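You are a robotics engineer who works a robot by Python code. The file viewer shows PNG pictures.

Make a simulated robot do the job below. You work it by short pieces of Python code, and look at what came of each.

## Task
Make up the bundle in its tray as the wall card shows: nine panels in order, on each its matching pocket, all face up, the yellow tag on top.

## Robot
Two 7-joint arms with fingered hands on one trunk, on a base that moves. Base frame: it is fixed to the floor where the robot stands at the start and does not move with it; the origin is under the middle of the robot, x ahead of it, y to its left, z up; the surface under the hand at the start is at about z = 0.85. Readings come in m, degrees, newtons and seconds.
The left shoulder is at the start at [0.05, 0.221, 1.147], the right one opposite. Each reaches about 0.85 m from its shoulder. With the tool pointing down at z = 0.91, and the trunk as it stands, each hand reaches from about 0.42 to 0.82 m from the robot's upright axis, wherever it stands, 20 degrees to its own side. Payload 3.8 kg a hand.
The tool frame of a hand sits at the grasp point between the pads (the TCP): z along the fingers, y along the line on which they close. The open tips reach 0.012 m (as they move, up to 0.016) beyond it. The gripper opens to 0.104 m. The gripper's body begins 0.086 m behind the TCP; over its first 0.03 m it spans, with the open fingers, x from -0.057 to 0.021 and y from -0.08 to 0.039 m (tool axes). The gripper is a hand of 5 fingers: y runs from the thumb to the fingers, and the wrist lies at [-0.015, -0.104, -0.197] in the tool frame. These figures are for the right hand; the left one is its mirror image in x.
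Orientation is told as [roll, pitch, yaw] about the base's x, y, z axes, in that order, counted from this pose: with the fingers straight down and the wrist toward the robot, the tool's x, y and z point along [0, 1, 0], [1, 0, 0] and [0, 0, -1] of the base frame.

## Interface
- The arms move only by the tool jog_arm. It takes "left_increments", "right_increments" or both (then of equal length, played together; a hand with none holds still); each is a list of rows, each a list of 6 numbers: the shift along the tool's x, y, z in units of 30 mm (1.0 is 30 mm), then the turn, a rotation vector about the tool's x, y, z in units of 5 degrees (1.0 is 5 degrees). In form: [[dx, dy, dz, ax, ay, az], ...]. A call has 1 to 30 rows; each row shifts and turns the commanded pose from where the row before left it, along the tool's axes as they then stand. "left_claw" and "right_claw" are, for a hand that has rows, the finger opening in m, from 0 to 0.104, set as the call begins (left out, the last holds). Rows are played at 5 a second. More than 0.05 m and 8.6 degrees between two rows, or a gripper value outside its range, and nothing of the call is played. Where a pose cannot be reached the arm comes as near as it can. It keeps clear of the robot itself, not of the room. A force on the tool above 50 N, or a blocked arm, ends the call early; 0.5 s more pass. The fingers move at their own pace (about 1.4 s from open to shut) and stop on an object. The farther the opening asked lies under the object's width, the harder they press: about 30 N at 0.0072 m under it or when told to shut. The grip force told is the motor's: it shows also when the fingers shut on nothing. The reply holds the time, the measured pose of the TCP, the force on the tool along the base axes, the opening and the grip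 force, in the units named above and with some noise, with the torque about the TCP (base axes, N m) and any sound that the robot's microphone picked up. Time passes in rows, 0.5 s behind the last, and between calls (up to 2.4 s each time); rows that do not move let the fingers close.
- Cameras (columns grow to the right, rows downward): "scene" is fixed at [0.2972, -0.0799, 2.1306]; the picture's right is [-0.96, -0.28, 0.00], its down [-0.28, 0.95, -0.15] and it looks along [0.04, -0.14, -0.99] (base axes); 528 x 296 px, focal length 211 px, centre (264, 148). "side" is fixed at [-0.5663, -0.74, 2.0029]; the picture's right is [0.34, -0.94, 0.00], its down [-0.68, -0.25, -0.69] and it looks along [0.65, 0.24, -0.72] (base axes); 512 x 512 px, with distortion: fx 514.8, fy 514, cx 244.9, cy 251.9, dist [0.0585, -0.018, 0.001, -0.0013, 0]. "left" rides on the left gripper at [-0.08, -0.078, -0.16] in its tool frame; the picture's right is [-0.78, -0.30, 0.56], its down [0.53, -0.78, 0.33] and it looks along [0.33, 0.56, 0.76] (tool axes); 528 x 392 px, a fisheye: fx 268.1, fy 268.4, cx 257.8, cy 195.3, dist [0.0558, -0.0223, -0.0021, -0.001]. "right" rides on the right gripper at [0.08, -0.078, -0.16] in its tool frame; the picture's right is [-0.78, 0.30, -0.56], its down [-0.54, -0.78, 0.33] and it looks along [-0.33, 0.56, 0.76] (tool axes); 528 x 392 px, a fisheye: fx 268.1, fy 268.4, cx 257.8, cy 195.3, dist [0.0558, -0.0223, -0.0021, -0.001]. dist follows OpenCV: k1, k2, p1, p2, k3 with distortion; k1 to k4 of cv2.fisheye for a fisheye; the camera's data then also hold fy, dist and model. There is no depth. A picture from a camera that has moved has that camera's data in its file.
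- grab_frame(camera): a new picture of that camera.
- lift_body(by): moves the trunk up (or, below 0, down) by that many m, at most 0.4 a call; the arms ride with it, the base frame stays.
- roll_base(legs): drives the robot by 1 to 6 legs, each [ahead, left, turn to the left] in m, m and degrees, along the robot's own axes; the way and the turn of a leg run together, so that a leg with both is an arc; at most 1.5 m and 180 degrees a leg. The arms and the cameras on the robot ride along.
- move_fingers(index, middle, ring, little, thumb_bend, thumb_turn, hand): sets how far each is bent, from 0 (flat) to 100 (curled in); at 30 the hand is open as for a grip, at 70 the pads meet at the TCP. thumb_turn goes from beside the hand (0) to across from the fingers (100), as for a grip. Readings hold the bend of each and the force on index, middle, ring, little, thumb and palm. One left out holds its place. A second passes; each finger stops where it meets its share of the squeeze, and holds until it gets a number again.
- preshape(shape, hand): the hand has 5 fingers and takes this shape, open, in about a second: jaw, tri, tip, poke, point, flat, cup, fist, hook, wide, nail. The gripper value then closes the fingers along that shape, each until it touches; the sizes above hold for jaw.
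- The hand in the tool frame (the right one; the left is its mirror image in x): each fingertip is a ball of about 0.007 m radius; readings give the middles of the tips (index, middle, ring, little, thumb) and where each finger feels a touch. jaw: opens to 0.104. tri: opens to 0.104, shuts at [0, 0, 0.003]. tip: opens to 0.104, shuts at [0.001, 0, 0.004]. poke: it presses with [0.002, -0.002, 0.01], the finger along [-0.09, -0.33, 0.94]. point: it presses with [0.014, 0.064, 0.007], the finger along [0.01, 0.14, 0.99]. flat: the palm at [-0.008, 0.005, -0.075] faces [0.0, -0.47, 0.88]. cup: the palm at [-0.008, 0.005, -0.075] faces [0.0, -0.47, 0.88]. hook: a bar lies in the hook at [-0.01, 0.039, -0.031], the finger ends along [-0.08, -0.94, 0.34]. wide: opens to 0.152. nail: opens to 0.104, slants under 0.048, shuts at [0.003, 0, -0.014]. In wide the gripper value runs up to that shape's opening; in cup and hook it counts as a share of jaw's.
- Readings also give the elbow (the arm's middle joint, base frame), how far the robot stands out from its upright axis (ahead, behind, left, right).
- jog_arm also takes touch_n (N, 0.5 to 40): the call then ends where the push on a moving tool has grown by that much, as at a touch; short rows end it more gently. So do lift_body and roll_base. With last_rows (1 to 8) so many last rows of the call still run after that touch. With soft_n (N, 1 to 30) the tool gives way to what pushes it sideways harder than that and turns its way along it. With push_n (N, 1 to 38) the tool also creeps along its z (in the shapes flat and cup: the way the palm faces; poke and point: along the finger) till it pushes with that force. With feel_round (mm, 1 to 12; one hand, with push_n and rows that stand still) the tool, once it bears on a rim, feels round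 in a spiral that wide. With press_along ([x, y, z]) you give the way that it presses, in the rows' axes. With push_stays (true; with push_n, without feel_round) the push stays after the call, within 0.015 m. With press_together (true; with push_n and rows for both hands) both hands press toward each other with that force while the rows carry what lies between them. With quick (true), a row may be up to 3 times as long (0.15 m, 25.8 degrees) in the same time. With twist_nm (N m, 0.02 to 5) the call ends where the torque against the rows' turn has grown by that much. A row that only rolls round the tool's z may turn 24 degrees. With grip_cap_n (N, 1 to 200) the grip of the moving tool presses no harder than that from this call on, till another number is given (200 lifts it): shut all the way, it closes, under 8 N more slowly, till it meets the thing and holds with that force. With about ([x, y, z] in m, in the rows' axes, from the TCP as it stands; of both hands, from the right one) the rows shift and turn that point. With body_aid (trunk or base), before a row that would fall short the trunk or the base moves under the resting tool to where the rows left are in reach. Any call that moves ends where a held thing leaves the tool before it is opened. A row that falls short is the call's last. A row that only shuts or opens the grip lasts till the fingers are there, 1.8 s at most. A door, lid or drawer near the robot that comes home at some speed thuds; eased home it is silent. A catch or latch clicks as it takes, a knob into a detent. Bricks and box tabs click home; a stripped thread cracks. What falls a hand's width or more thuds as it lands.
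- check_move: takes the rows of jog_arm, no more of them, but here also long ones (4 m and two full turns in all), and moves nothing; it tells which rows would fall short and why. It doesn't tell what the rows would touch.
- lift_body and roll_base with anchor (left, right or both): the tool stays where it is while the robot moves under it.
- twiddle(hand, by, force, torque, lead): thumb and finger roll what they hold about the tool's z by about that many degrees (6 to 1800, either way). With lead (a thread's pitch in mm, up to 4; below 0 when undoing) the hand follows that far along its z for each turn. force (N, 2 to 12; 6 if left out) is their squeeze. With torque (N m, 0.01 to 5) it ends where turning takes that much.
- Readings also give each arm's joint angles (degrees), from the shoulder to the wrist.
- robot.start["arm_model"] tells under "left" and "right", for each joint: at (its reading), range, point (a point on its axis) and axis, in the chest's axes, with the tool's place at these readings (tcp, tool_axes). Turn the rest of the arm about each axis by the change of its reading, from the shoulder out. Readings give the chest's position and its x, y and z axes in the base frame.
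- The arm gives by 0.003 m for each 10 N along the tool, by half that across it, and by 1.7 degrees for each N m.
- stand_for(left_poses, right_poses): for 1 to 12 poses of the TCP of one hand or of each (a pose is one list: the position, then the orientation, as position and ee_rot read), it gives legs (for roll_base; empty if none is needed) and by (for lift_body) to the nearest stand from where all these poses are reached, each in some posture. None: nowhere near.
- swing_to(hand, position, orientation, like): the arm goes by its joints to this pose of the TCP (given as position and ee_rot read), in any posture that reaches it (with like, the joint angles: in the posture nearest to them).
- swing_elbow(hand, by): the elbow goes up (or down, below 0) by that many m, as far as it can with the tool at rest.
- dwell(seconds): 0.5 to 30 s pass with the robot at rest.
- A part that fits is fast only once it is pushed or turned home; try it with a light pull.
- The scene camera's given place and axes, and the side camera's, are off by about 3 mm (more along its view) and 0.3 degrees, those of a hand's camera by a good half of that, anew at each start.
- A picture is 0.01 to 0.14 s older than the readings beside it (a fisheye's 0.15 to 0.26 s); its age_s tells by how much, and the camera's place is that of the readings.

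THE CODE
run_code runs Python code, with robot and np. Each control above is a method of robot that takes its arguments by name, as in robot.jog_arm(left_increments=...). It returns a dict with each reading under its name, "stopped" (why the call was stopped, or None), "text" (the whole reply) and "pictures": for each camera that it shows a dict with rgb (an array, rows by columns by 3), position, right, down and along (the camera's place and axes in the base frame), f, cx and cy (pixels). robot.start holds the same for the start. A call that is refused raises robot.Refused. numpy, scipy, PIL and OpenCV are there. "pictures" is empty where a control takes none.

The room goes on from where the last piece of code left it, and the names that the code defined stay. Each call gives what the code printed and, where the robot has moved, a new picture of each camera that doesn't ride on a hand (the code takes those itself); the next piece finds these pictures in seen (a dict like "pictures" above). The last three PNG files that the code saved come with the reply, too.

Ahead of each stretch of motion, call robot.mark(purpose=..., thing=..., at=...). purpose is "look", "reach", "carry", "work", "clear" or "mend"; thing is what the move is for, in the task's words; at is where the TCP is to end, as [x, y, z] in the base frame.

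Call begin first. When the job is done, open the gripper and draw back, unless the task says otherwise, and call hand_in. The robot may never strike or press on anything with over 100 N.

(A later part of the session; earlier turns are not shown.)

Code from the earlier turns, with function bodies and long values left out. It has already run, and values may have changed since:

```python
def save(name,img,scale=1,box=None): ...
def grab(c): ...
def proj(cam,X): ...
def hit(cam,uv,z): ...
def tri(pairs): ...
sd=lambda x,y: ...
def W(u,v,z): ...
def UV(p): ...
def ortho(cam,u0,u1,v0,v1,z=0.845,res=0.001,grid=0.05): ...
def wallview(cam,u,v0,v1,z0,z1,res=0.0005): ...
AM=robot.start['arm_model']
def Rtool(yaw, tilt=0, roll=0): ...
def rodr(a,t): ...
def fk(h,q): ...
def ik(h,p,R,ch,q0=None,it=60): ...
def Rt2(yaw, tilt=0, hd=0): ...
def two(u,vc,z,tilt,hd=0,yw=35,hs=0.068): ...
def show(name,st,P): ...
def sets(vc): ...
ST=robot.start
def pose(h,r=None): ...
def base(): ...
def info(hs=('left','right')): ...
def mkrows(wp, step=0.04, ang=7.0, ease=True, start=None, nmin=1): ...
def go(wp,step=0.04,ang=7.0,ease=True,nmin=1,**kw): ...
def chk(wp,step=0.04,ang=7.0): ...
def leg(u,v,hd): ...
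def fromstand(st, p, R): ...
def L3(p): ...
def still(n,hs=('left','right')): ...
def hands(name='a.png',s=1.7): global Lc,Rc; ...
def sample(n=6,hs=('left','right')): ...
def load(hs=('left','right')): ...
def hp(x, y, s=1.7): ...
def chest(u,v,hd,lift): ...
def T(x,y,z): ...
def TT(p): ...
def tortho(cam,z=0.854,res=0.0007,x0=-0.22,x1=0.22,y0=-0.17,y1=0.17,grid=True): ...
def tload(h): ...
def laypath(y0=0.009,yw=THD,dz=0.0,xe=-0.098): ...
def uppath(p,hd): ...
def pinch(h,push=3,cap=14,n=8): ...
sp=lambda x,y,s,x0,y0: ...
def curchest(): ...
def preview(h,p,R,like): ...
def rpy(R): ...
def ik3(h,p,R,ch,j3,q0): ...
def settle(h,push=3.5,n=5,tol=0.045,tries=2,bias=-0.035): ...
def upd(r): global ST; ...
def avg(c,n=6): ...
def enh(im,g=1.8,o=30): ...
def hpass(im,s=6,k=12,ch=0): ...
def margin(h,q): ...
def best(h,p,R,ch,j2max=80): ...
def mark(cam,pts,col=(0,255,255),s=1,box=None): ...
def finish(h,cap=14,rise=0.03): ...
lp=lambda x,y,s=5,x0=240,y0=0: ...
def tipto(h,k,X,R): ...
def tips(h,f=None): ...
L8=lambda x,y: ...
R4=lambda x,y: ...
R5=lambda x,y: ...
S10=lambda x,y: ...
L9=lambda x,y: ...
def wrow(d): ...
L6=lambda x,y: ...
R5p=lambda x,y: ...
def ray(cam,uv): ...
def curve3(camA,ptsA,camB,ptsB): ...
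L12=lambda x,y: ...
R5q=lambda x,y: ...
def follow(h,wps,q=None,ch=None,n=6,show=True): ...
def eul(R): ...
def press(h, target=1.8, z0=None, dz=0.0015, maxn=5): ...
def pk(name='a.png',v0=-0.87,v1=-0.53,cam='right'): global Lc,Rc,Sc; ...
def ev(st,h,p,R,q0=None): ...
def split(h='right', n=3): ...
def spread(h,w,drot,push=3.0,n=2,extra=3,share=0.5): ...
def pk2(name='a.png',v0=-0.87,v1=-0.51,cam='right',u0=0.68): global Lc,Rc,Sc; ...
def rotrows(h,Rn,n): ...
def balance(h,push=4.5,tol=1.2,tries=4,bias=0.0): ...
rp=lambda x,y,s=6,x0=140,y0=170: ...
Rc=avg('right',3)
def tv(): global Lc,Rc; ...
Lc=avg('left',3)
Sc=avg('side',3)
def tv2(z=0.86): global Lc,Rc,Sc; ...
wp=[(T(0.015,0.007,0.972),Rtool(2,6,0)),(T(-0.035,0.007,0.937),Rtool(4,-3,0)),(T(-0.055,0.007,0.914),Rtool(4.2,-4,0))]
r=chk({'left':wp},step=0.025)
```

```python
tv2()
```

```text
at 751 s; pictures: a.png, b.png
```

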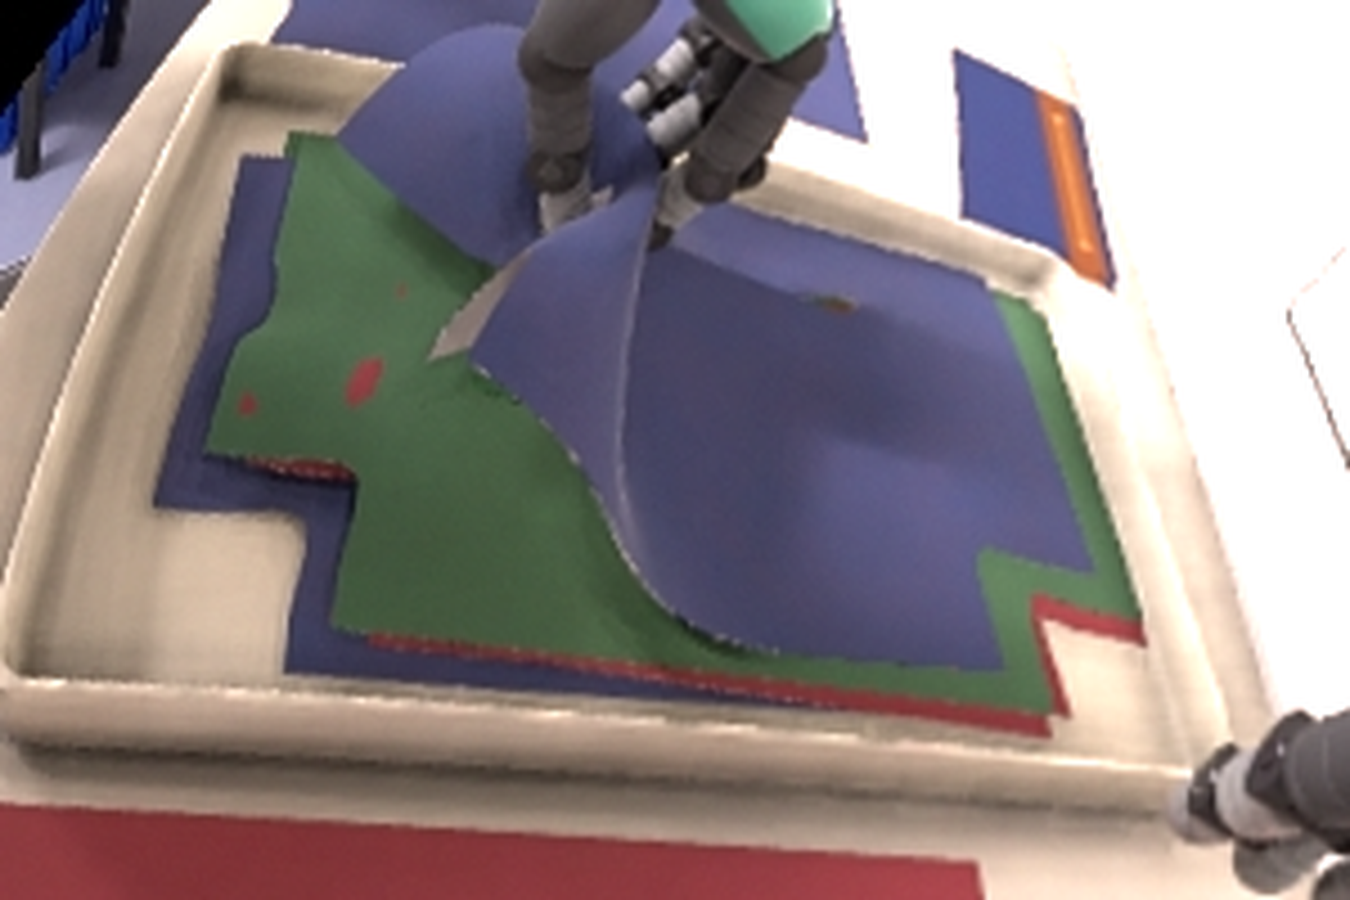

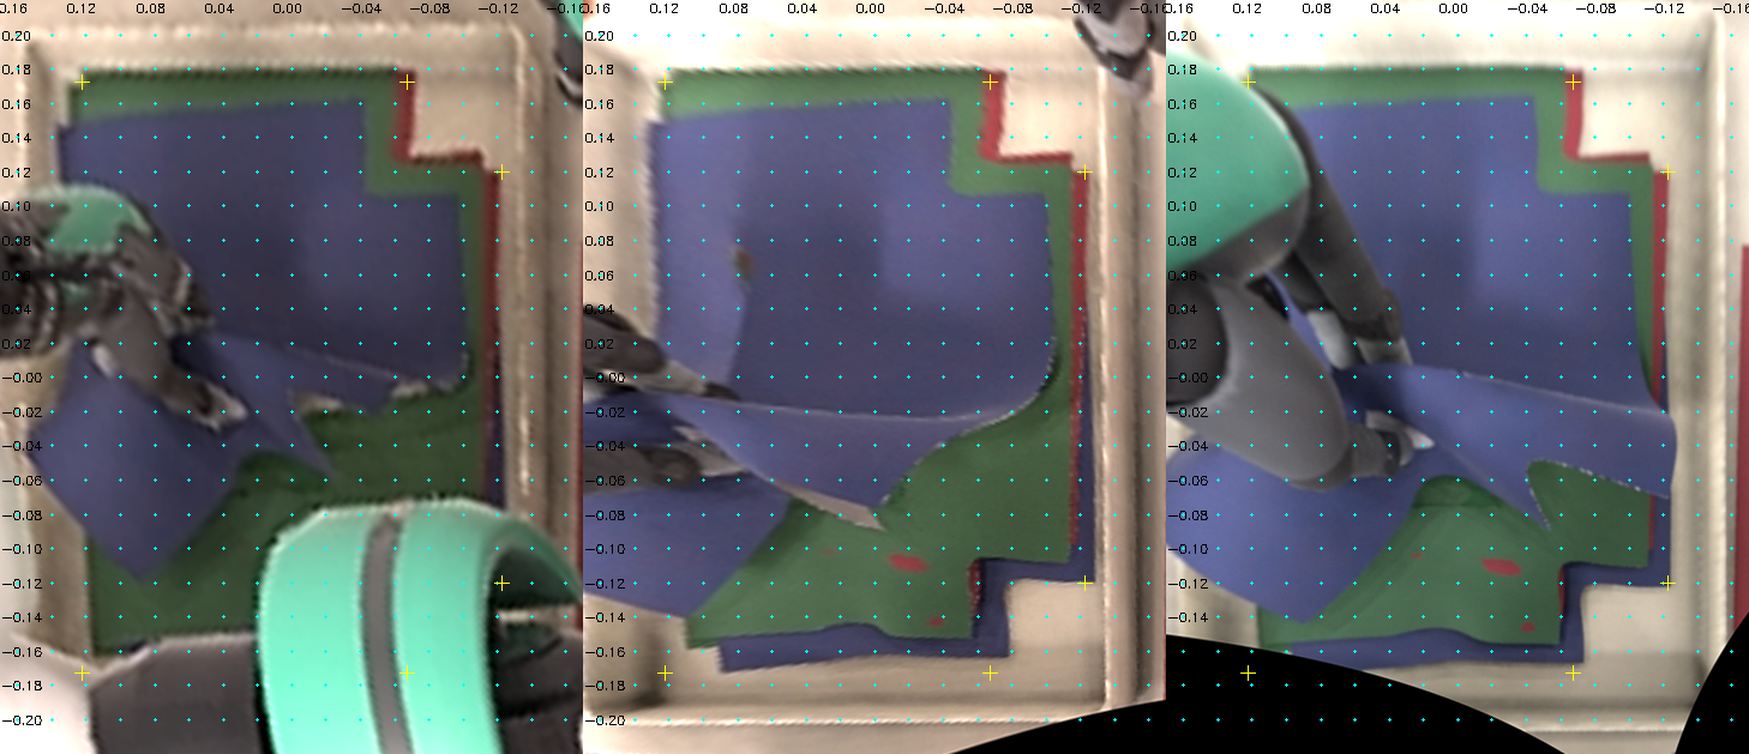

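```python
go({'left':[(T(-0.052,0.005,0.90),Rtool(2.5,-3,0)),(T(-0.046,0.004,0.884),Rtool(1.5,0.5,0))]},step=0.012)
press('left',2.2,z0=0.876);split('left');info(['left'])
tv2()
```

```text
press z 0.8751 F 0.17 tx -0.007
  press z 0.8742 F 1.16 tx -0.020
  press z 0.8735 F 2.73 tx -0.028
  F 2.73 tx -0.028 thumb -0.41 fingers 3.14 Fuv [-0.54  0.31] w 0.0035 tips [[np.float64(0.5442), np.float64(-0.1453), np.float64(0.8696)], [np.float64(0.5372), np.float64(-0.1282), np.float64(0.8736)], [np.float64(0.53), np.float64(-0.1581), np.float64(0.8724)]]
t 756.2 base [ 0.099 -0.285  9.1  ] chest [-0.0254, -0.3017, 1.2141] [0.9709, -0.2268, -0.0772]
left uvz [ 0.5364 -0.1571  0.8735] rot [ 0.  -0.4  1.7] F [0.5, 0.7, 2.3] w 0.0035 g 11.0 ff [0.0, 0.0, 0.0, 0.1, 0.0, 0.0] q [ 46  38 -64 118  21 -80  61] el [0.24 0.12 1.04]
at 756 s; pictures: scene, side, a.png, b.png
```

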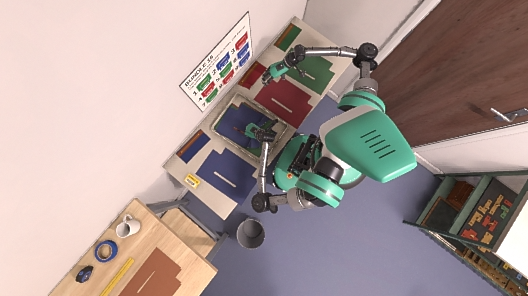

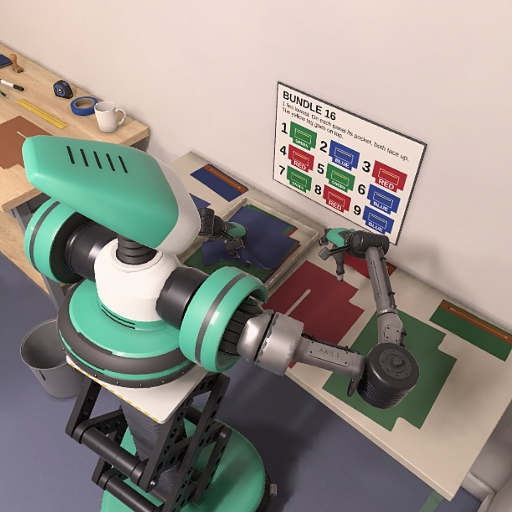

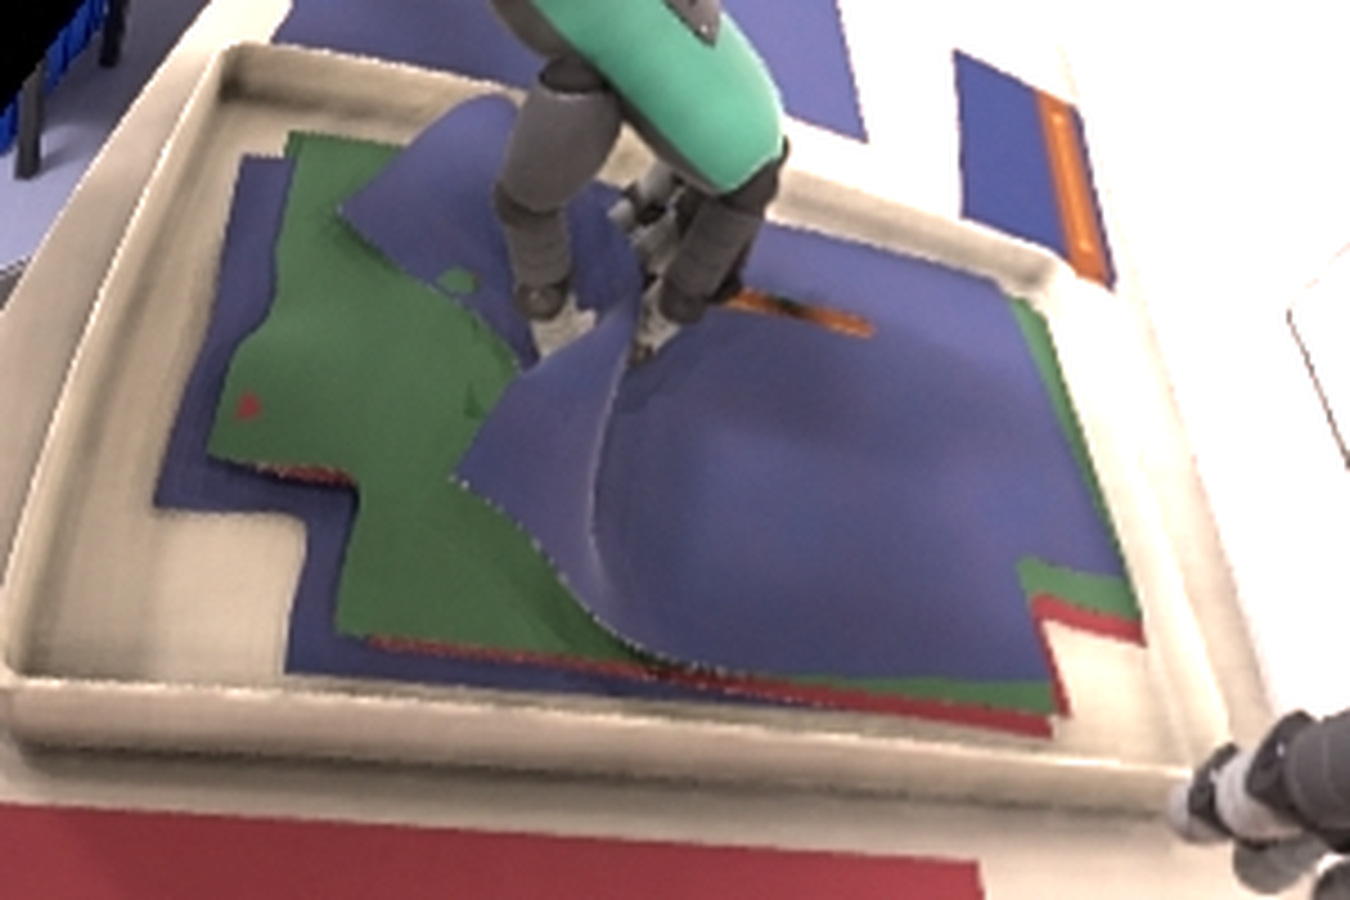

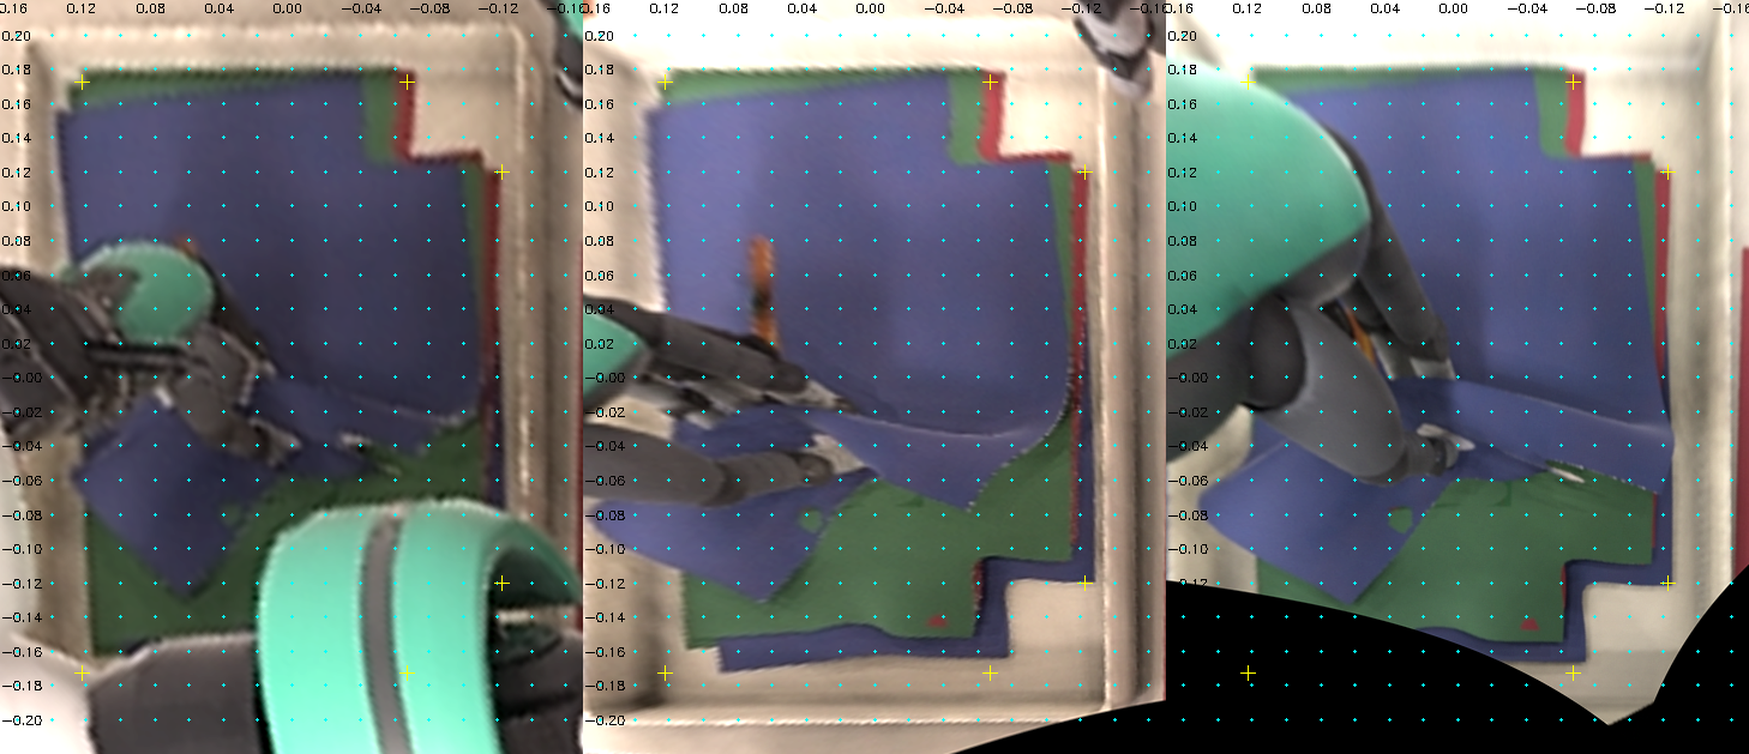

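```python
Lc=avg('left',4);Rc=avg('right',4);Sc=avg('side',6)
save('a.png',enh(Lc['rgb'],1.9,0),5,(200,130,480,380))
save('b.png',enh(Rc['rgb'],1.9,0),9,(60,30,180,150))
save('c.png',enh(Sc['rgb'],1.7,0),10,(190,210,290,290))
```

```text
at 756 s; pictures: a.png, b.png, c.png
```

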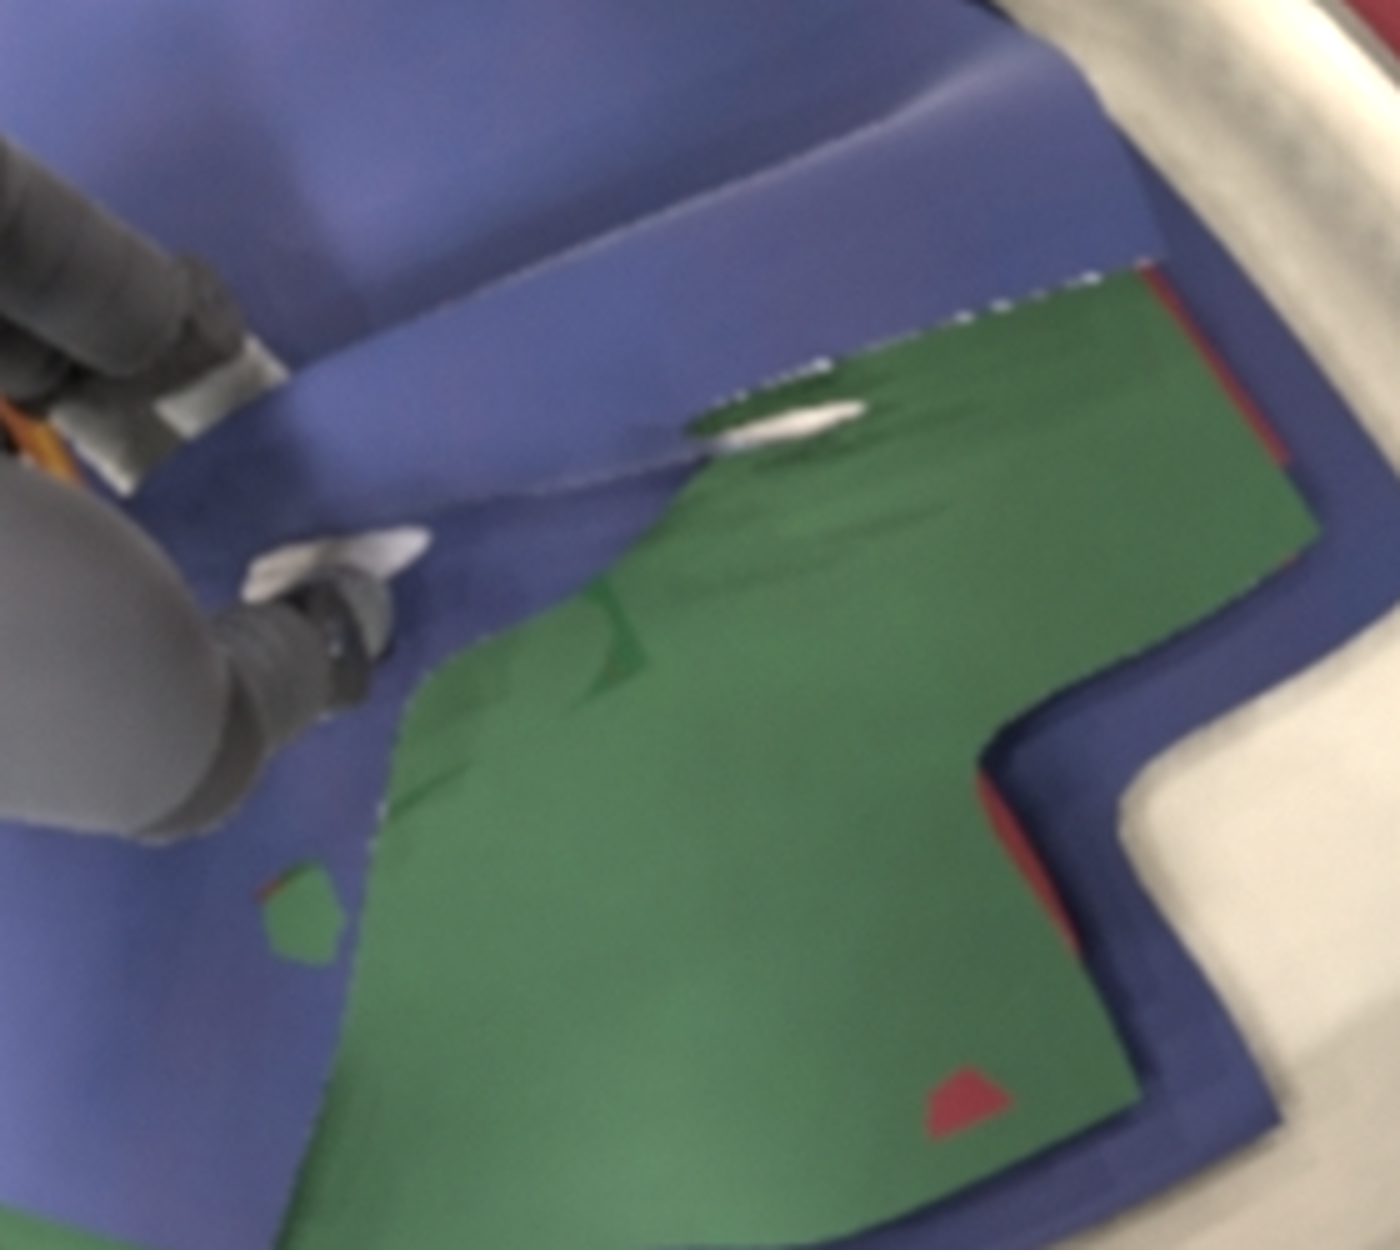

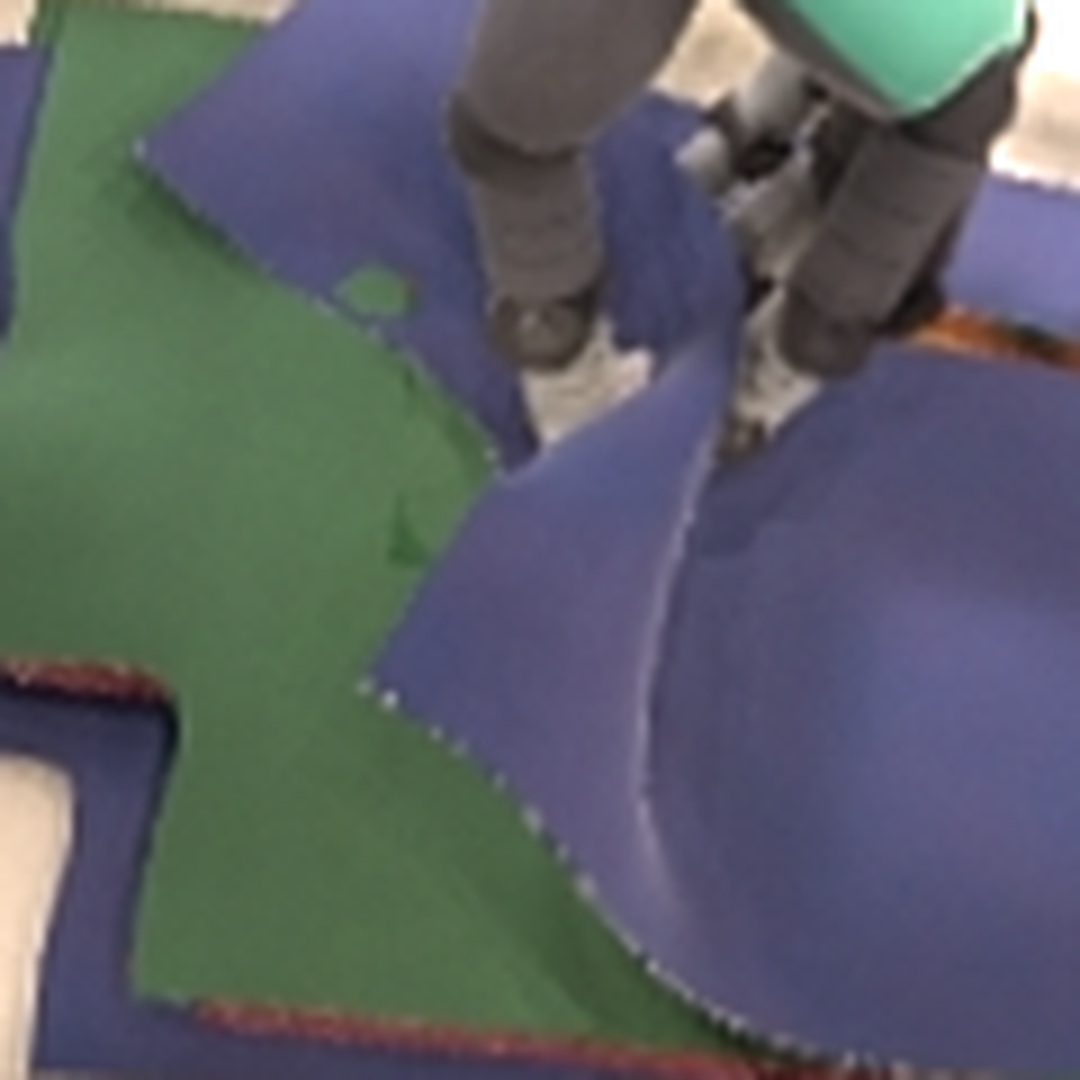

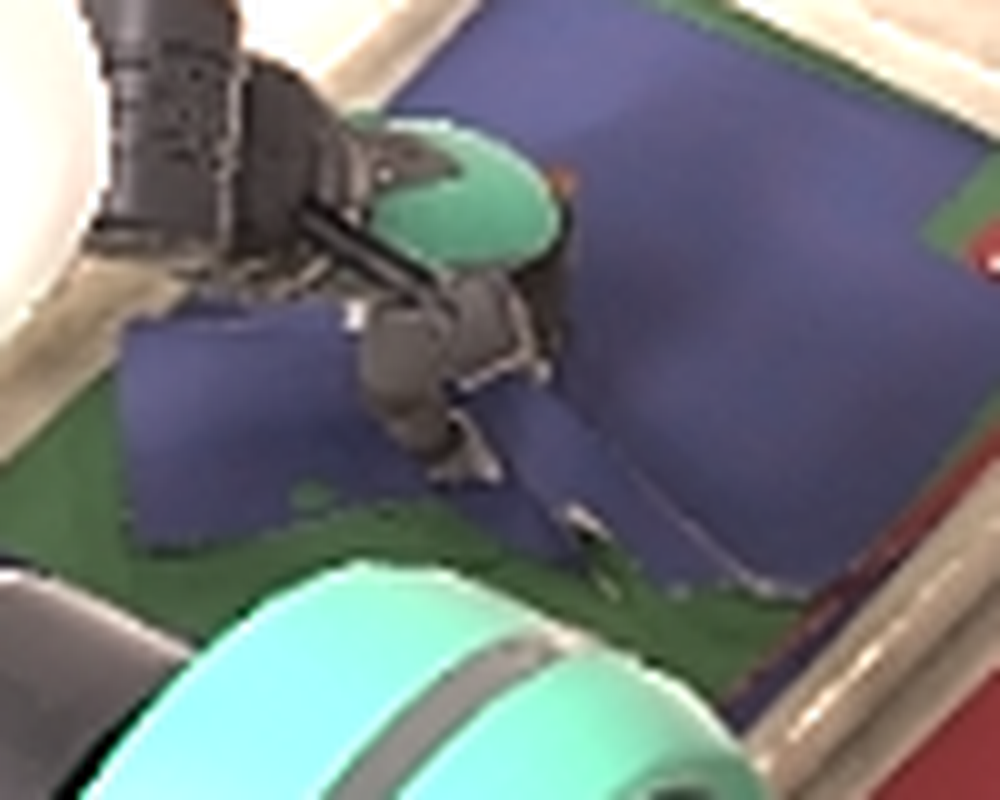

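```python
p,R=pose('left');d=R[:,1].copy();d[2]=0;d=R.T@d/np.linalg.norm(d)*(-0.042)/6/0.03
rows=[[d[0],d[1],d[2],-0.05,0,0]]*6+[[0]*6]*2
upd(robot.jog_arm(left_increments=rows,left_claw=0.098,push_n=2.2));split('left');info(['left'])
```

```text
F 2.45 tx -0.099 thumb 0.25 fingers 2.20 Fuv [0.46 0.2 ] w 0.0936 tips [[np.float64(0.5442), np.float64(-0.1456), np.float64(0.8699)], [np.float64(0.5392), np.float64(-0.1295), np.float64(0.8737)], [np.float64(0.4402), np.float64(-0.1602), np.float64(0.8668)]]
t 758.3 base [ 0.099 -0.285  9.1  ] chest [-0.0254, -0.3018, 1.2141] [0.9709, -0.2268, -0.0773]
left uvz [ 0.4932 -0.1584  0.8718] rot [ 0.1 -2.2  1.7] F [0.9, -0.5, 2.7] w 0.0936 g 0.8 ff [0.1, 0.1, 0.0, 0.0, 0.0, 0.0] q [ 41  43 -66 127  16 -82  65] el [0.21 0.14 1.03]
at 758 s; pictures: scene, side
```

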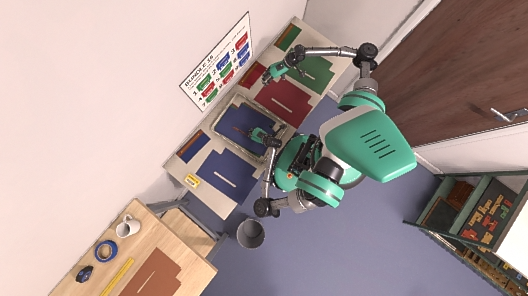

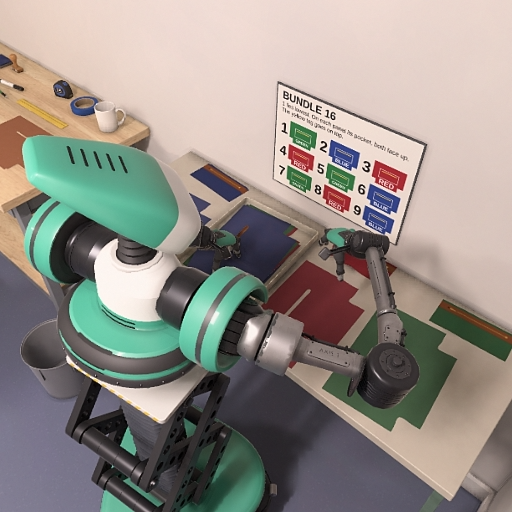

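```python
tv2()
```

```text
at 759 s; pictures: a.png, b.png
```

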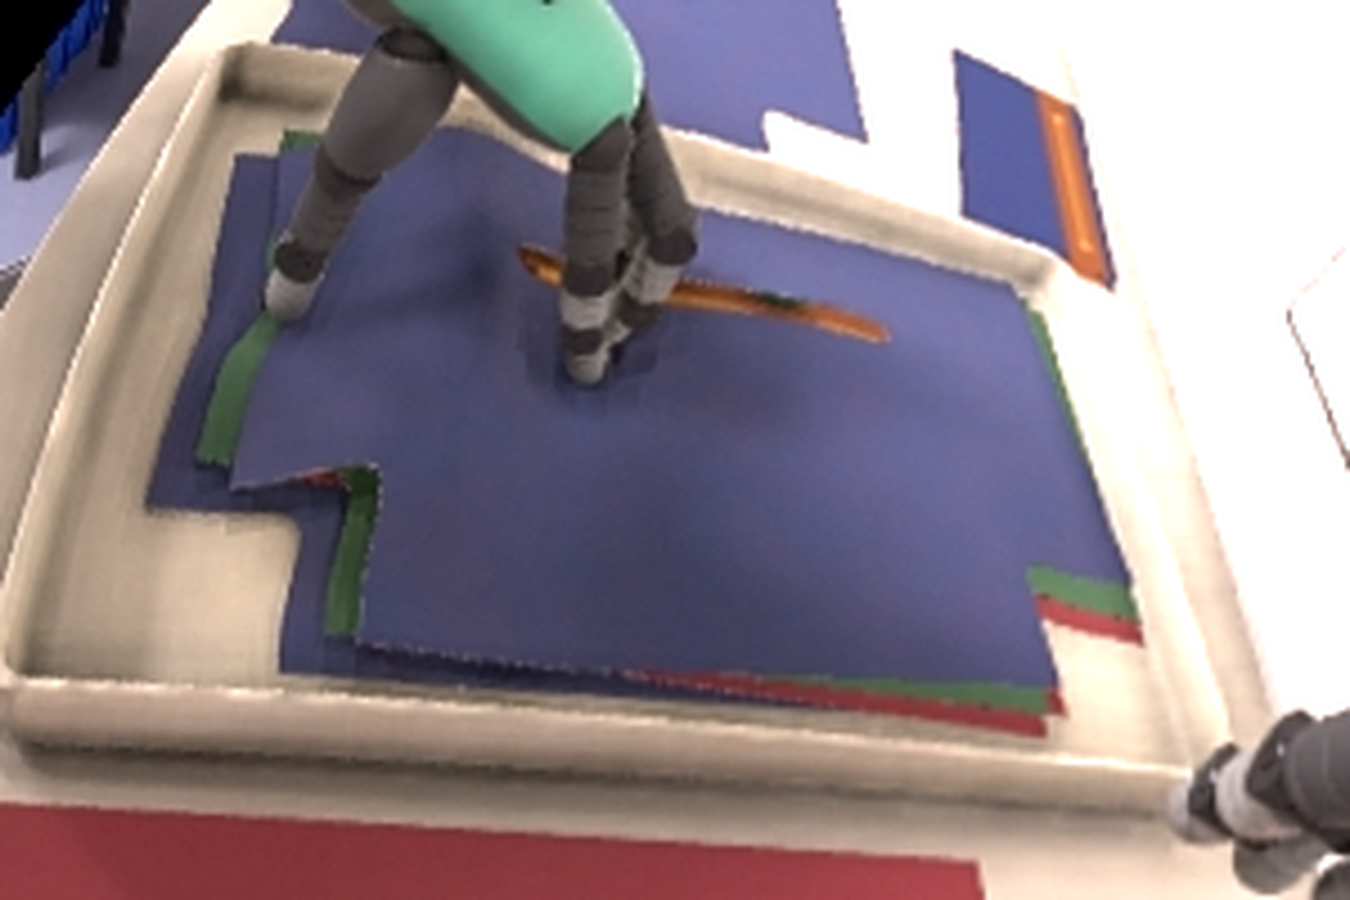

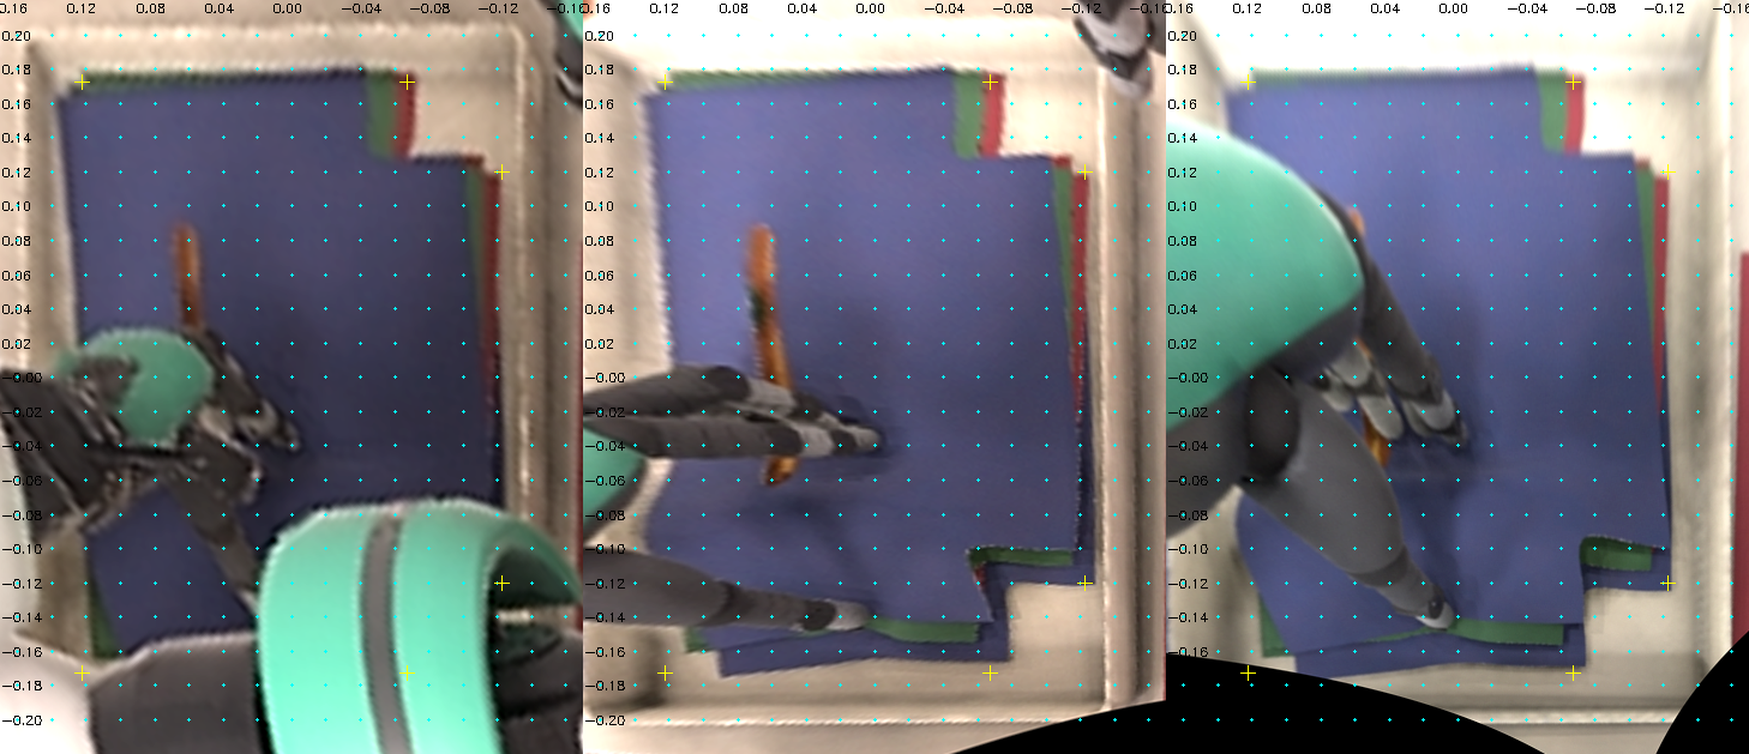

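```python
Sc=avg('side',10);Rc=avg('right',6);Lc=avg('left',6);Tc=avg('scene',8)
a=[enh(ortho(c,0.70,0.85,-0.02,0.30,0.853,0.0004,0.02),g,0) for c,g in ((Sc,1.3),(Rc,1.6),(Lc,1.5),(Tc,1.3))]
save('a.png',np.vstack([np.hstack(a[:2]),np.hstack(a[2:])]))
```

```text
at 759 s; pictures: a.png
```

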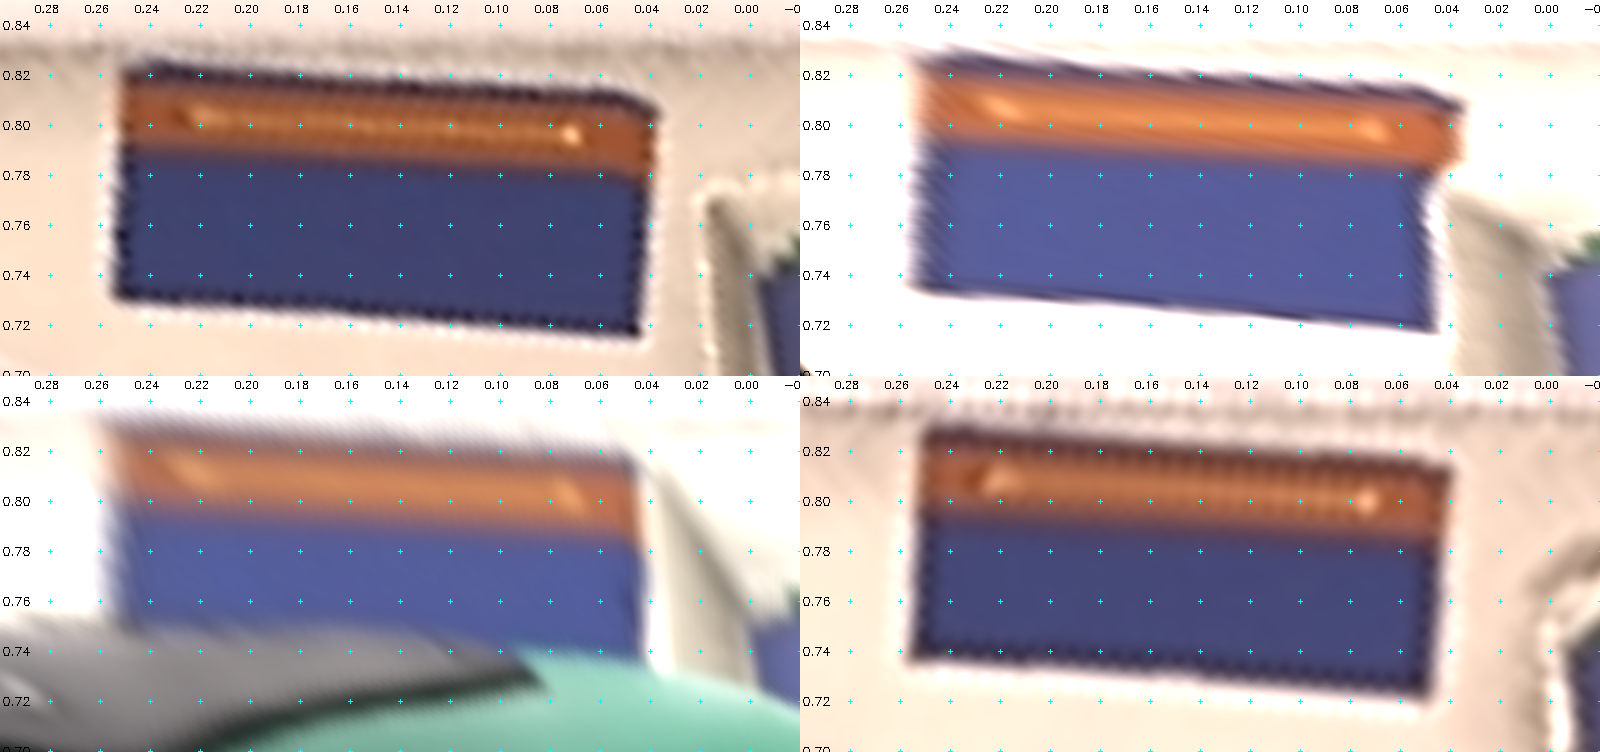

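```python
SB=(0.135,-0.04,0)
pa,Ra=fromstand(SB,W(0.745,0.205,0.955),Rtool(-86,5,2))
print(UV(pa))
wp=[(T(-0.085,0.005,0.92),Rtool(0,2,0)),(W(0.56,-0.07,0.98),Rtool(-30,4,0)),(pa,Ra)]
q=follow('left',wp)
ch=chest(*SB,0.06)
for p,R in [(W(0.772,0.21,0.865),Rtool(-90,4.5,2)),(W(0.765,0.31,0.865),Rtool(-90,1,2)),(W(0.74,0.28,0.99),Rtool(-75,4,0)),(W(0.66,0.05,1.02),Rtool(-30,8,0)),(T(0.03,0.02,0.995),Rtool(5,10,0)),(T(-0.12,0.015,0.91),Rtool(5,-8,0)),(T(-0.07,0.015,0.873),Rtool(5,0,0))]:
    q,e,el=ik('left',p,R,ch,q0=q);print(np.round(UV(p),3),np.round(q),round(e,4),np.round(UV(el),2))
print(ik('right',*pose('right'),ch,q0=ST['right_joint angles'])[:2])
print(AM['left']['range'])
```

```text
[0.6623462  0.05295365 0.955     ]
[ 0.495 -0.158  0.92 ] [ 45.  43. -62. 131.  23. -87.  62.] 0.0001
[ 0.56 -0.07  0.98] [ 54.  58. -51. 116.  65. -61.  12.] 0.0
[0.662 0.053 0.955] [ 74.  32. -52.  41. 100. -87. -84.] 0.0
[0.772 0.21  0.865] [  75.   20.  -52.   15.   97.  -82. -104.] 0.0166 [0.44 0.26 1.13]
[0.765 0.31  0.865] [  75.   27.  -52.   15.   94.  -84. -110.] 0.0284 [0.43 0.29 1.14]
[0.74 0.28 0.99] [ 74.  40. -47.  45.  98. -89. -76.] 0.0002 [0.4  0.35 1.15]
[0.66 0.05 1.02] [ 63.  48. -56. 114.  54. -67.  29.] 0.0001 [0.36 0.38 1.11]
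[ 0.608 -0.135  0.995] [  66.    6.  -72.  102.   15. -105.   78.] 0.0 [0.43 0.18 1.08]
[ 0.459 -0.151  0.91 ] [  58.    5.  -81.  112.   26. -112.   94.] 0.0 [0.41 0.18 1.04]
[ 0.509 -0.147  0.873] [  59.    7.  -86.  106.   18. -103.   93.] 0.0001 [0.41 0.19 1.04]
(array([ 47.86040982,  82.00449293, -44.26958737,  87.39867721,
       124.0002765 , -66.47619818, -65.54948003]), np.float64(2.8422944315859113e-05))
[[-66.0, 170.0], [-23.0, 147.0], [-147.0, 147.0], [2.0, 144.0], [-164.0, 164.0], [-115.0, 115.0], [-172.0, 172.0]]
at 759 s; pictures: none, as the robot has not moved
```

```python
for st,lf in [((0.14,-0.04,-8),0.06),((0.14,-0.04,-12),0.06),((0.14,-0.04,-6),0.0)]:
    ch=chest(*st,lf);q=np.array([74,32,-52,41,100,-87,-84.]);print(st,lf)
    for p,R in [(W(0.772,0.21,0.865),Rtool(-86,4.5,2)),(W(0.765,0.31,0.865),Rtool(-86,1,2)),(W(0.74,0.28,0.99),Rtool(-75,4,0)),(W(0.66,0.05,1.02),Rtool(-30,8,0)),(T(0.03,0.02,0.995),Rtool(5,10,0)),(T(-0.12,0.015,0.91),Rtool(5,-8,0)),(T(-0.07,0.015,0.873),Rtool(5,0,0))]:
        q,e,el=ik('left',p,R,ch,q0=q);print('  ',np.round(UV(p),3),np.round(q),round(e,4),np.round(UV(el),2))
    print('  R',np.round(ik('right',*pose('right'),ch,q0=ST['right_joint angles'])[0]))
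Tc=avg('scene',4);save('a.png',Tc['rgb'],5,(150,80,380,270))
```

```text
(0.14, -0.04, -8) 0.06
   [0.772 0.21  0.865] [ 65.  38. -50.  36. 102. -81. -93.] 0.0001 [0.45 0.3  1.11]
   [0.765 0.31  0.865] [  73.   37.  -51.   15.   98.  -87. -108.] 0.0044 [0.46 0.3  1.14]
   [0.74 0.28 0.99] [ 65.  58. -44.  60. 106. -85. -71.] 0.0 [0.4  0.39 1.14]
   [0.66 0.05 1.02] [ 59.  62. -52. 122.  55. -65.  35.] 0.0001 [0.38 0.4  1.13]
   [ 0.608 -0.135  0.995] [  65.   14.  -70.  110.   15. -110.   81.] 0.0 [0.47 0.18 1.07]
   [ 0.459 -0.151  0.91 ] [  66.   13.  -86.  117.   36. -111.  107.] 0.0 [0.47 0.17 1.07]
   [ 0.509 -0.147  0.873] [  67.   14.  -92.  112.   27. -103.  106.] 0.0001 [0.47 0.18 1.08]
  R [ 57.  66. -46.  81. 113. -74. -62.]
(0.14, -0.04, -12) 0.06
   [0.772 0.21  0.865] [ 59.  46. -47.  45. 104. -79. -90.] 0.0002 [0.45 0.32 1.1 ]
   [0.765 0.31  0.865] [  66.   46.  -49.   26.  101.  -87. -104.] 0.0003 [0.46 0.32 1.12]
   [0.74 0.28 0.99] [ 59.  66. -42.  65. 109. -83. -70.] 0.0 [0.4  0.39 1.15]
   [0.66 0.05 1.02] [ 53.  68. -47. 126.  55. -64.  37.] 0.0002 [0.38 0.4  1.14]
   [ 0.608 -0.135  0.995] [  62.   18.  -67.  113.   14. -112.   81.] 0.0 [0.48 0.18 1.07]
   [ 0.459 -0.151  0.91 ] [  67.   16.  -86.  120.   38. -111.  110.] 0.0 [0.48 0.17 1.08]
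   [ 0.509 -0.147  0.873] [  68.   18.  -92.  114.   28. -105.  109.] 0.0001 [0.48 0.18 1.08]
  R [ 61.  58. -48.  77. 110. -76. -62.]
(0.14, -0.04, -6) 0.0
   [0.772 0.21  0.865] [ 69.  43. -49.  51. 102. -84. -82.] 0.0 [0.44 0.34 1.05]
   [0.765 0.31  0.865] [ 75.  45. -49.  36. 100. -91. -95.] 0.0001 [0.45 0.34 1.08]
   [0.74 0.28 0.99] [ 74.  58. -44.  64. 105. -91. -65.] 0.0002 [0.41 0.39 1.1 ]
   [0.66 0.05 1.02] [ 72.  60. -52. 124.  62. -73.  35.] 0.0 [0.4  0.4  1.09]
   [ 0.608 -0.135  0.995] [  86.   14.  -76.  111.   33. -112.   90.] 0.0 [0.5  0.19 1.09]
   [ 0.459 -0.151  0.91 ] [  85.    9.  -87.  121.   53. -111.  115.] 0.0003 [0.5  0.16 1.08]
   [ 0.509 -0.147  0.873] [  86.   11.  -95.  117.   43. -105.  113.] 0.0 [0.5  0.17 1.08]
  R [ 61.  74. -41.  88. 116. -77. -56.]
at 759 s; pictures: a.png
```

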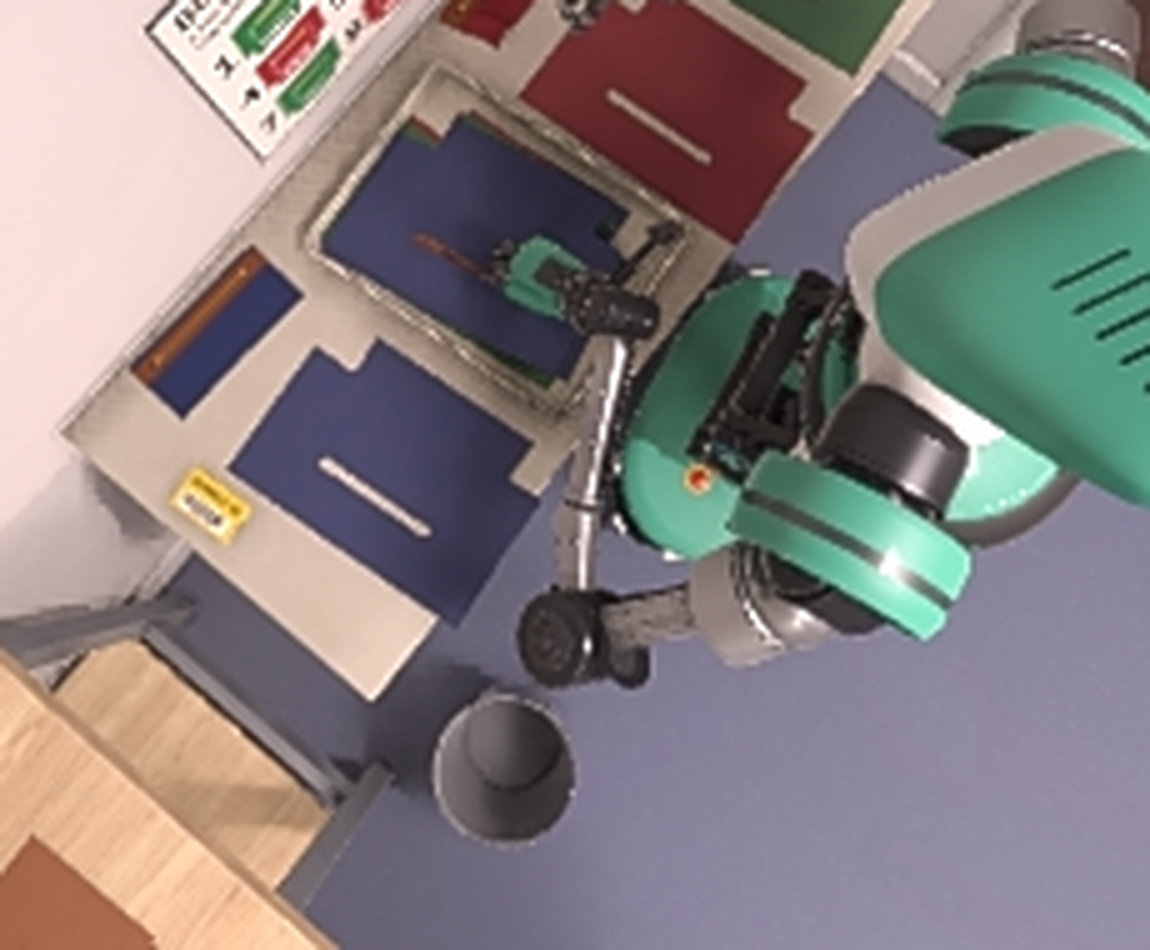

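```python
Sc=avg('side',4)
save('a.png',Sc['rgb'],4,(20,280,280,512))
save('b.png',enh(ortho(Tc,0.26,0.72,-0.02,0.38,0.853,0.0006,0.02),1.3,0))
```

```text
at 759 s; pictures: a.png, b.png
```

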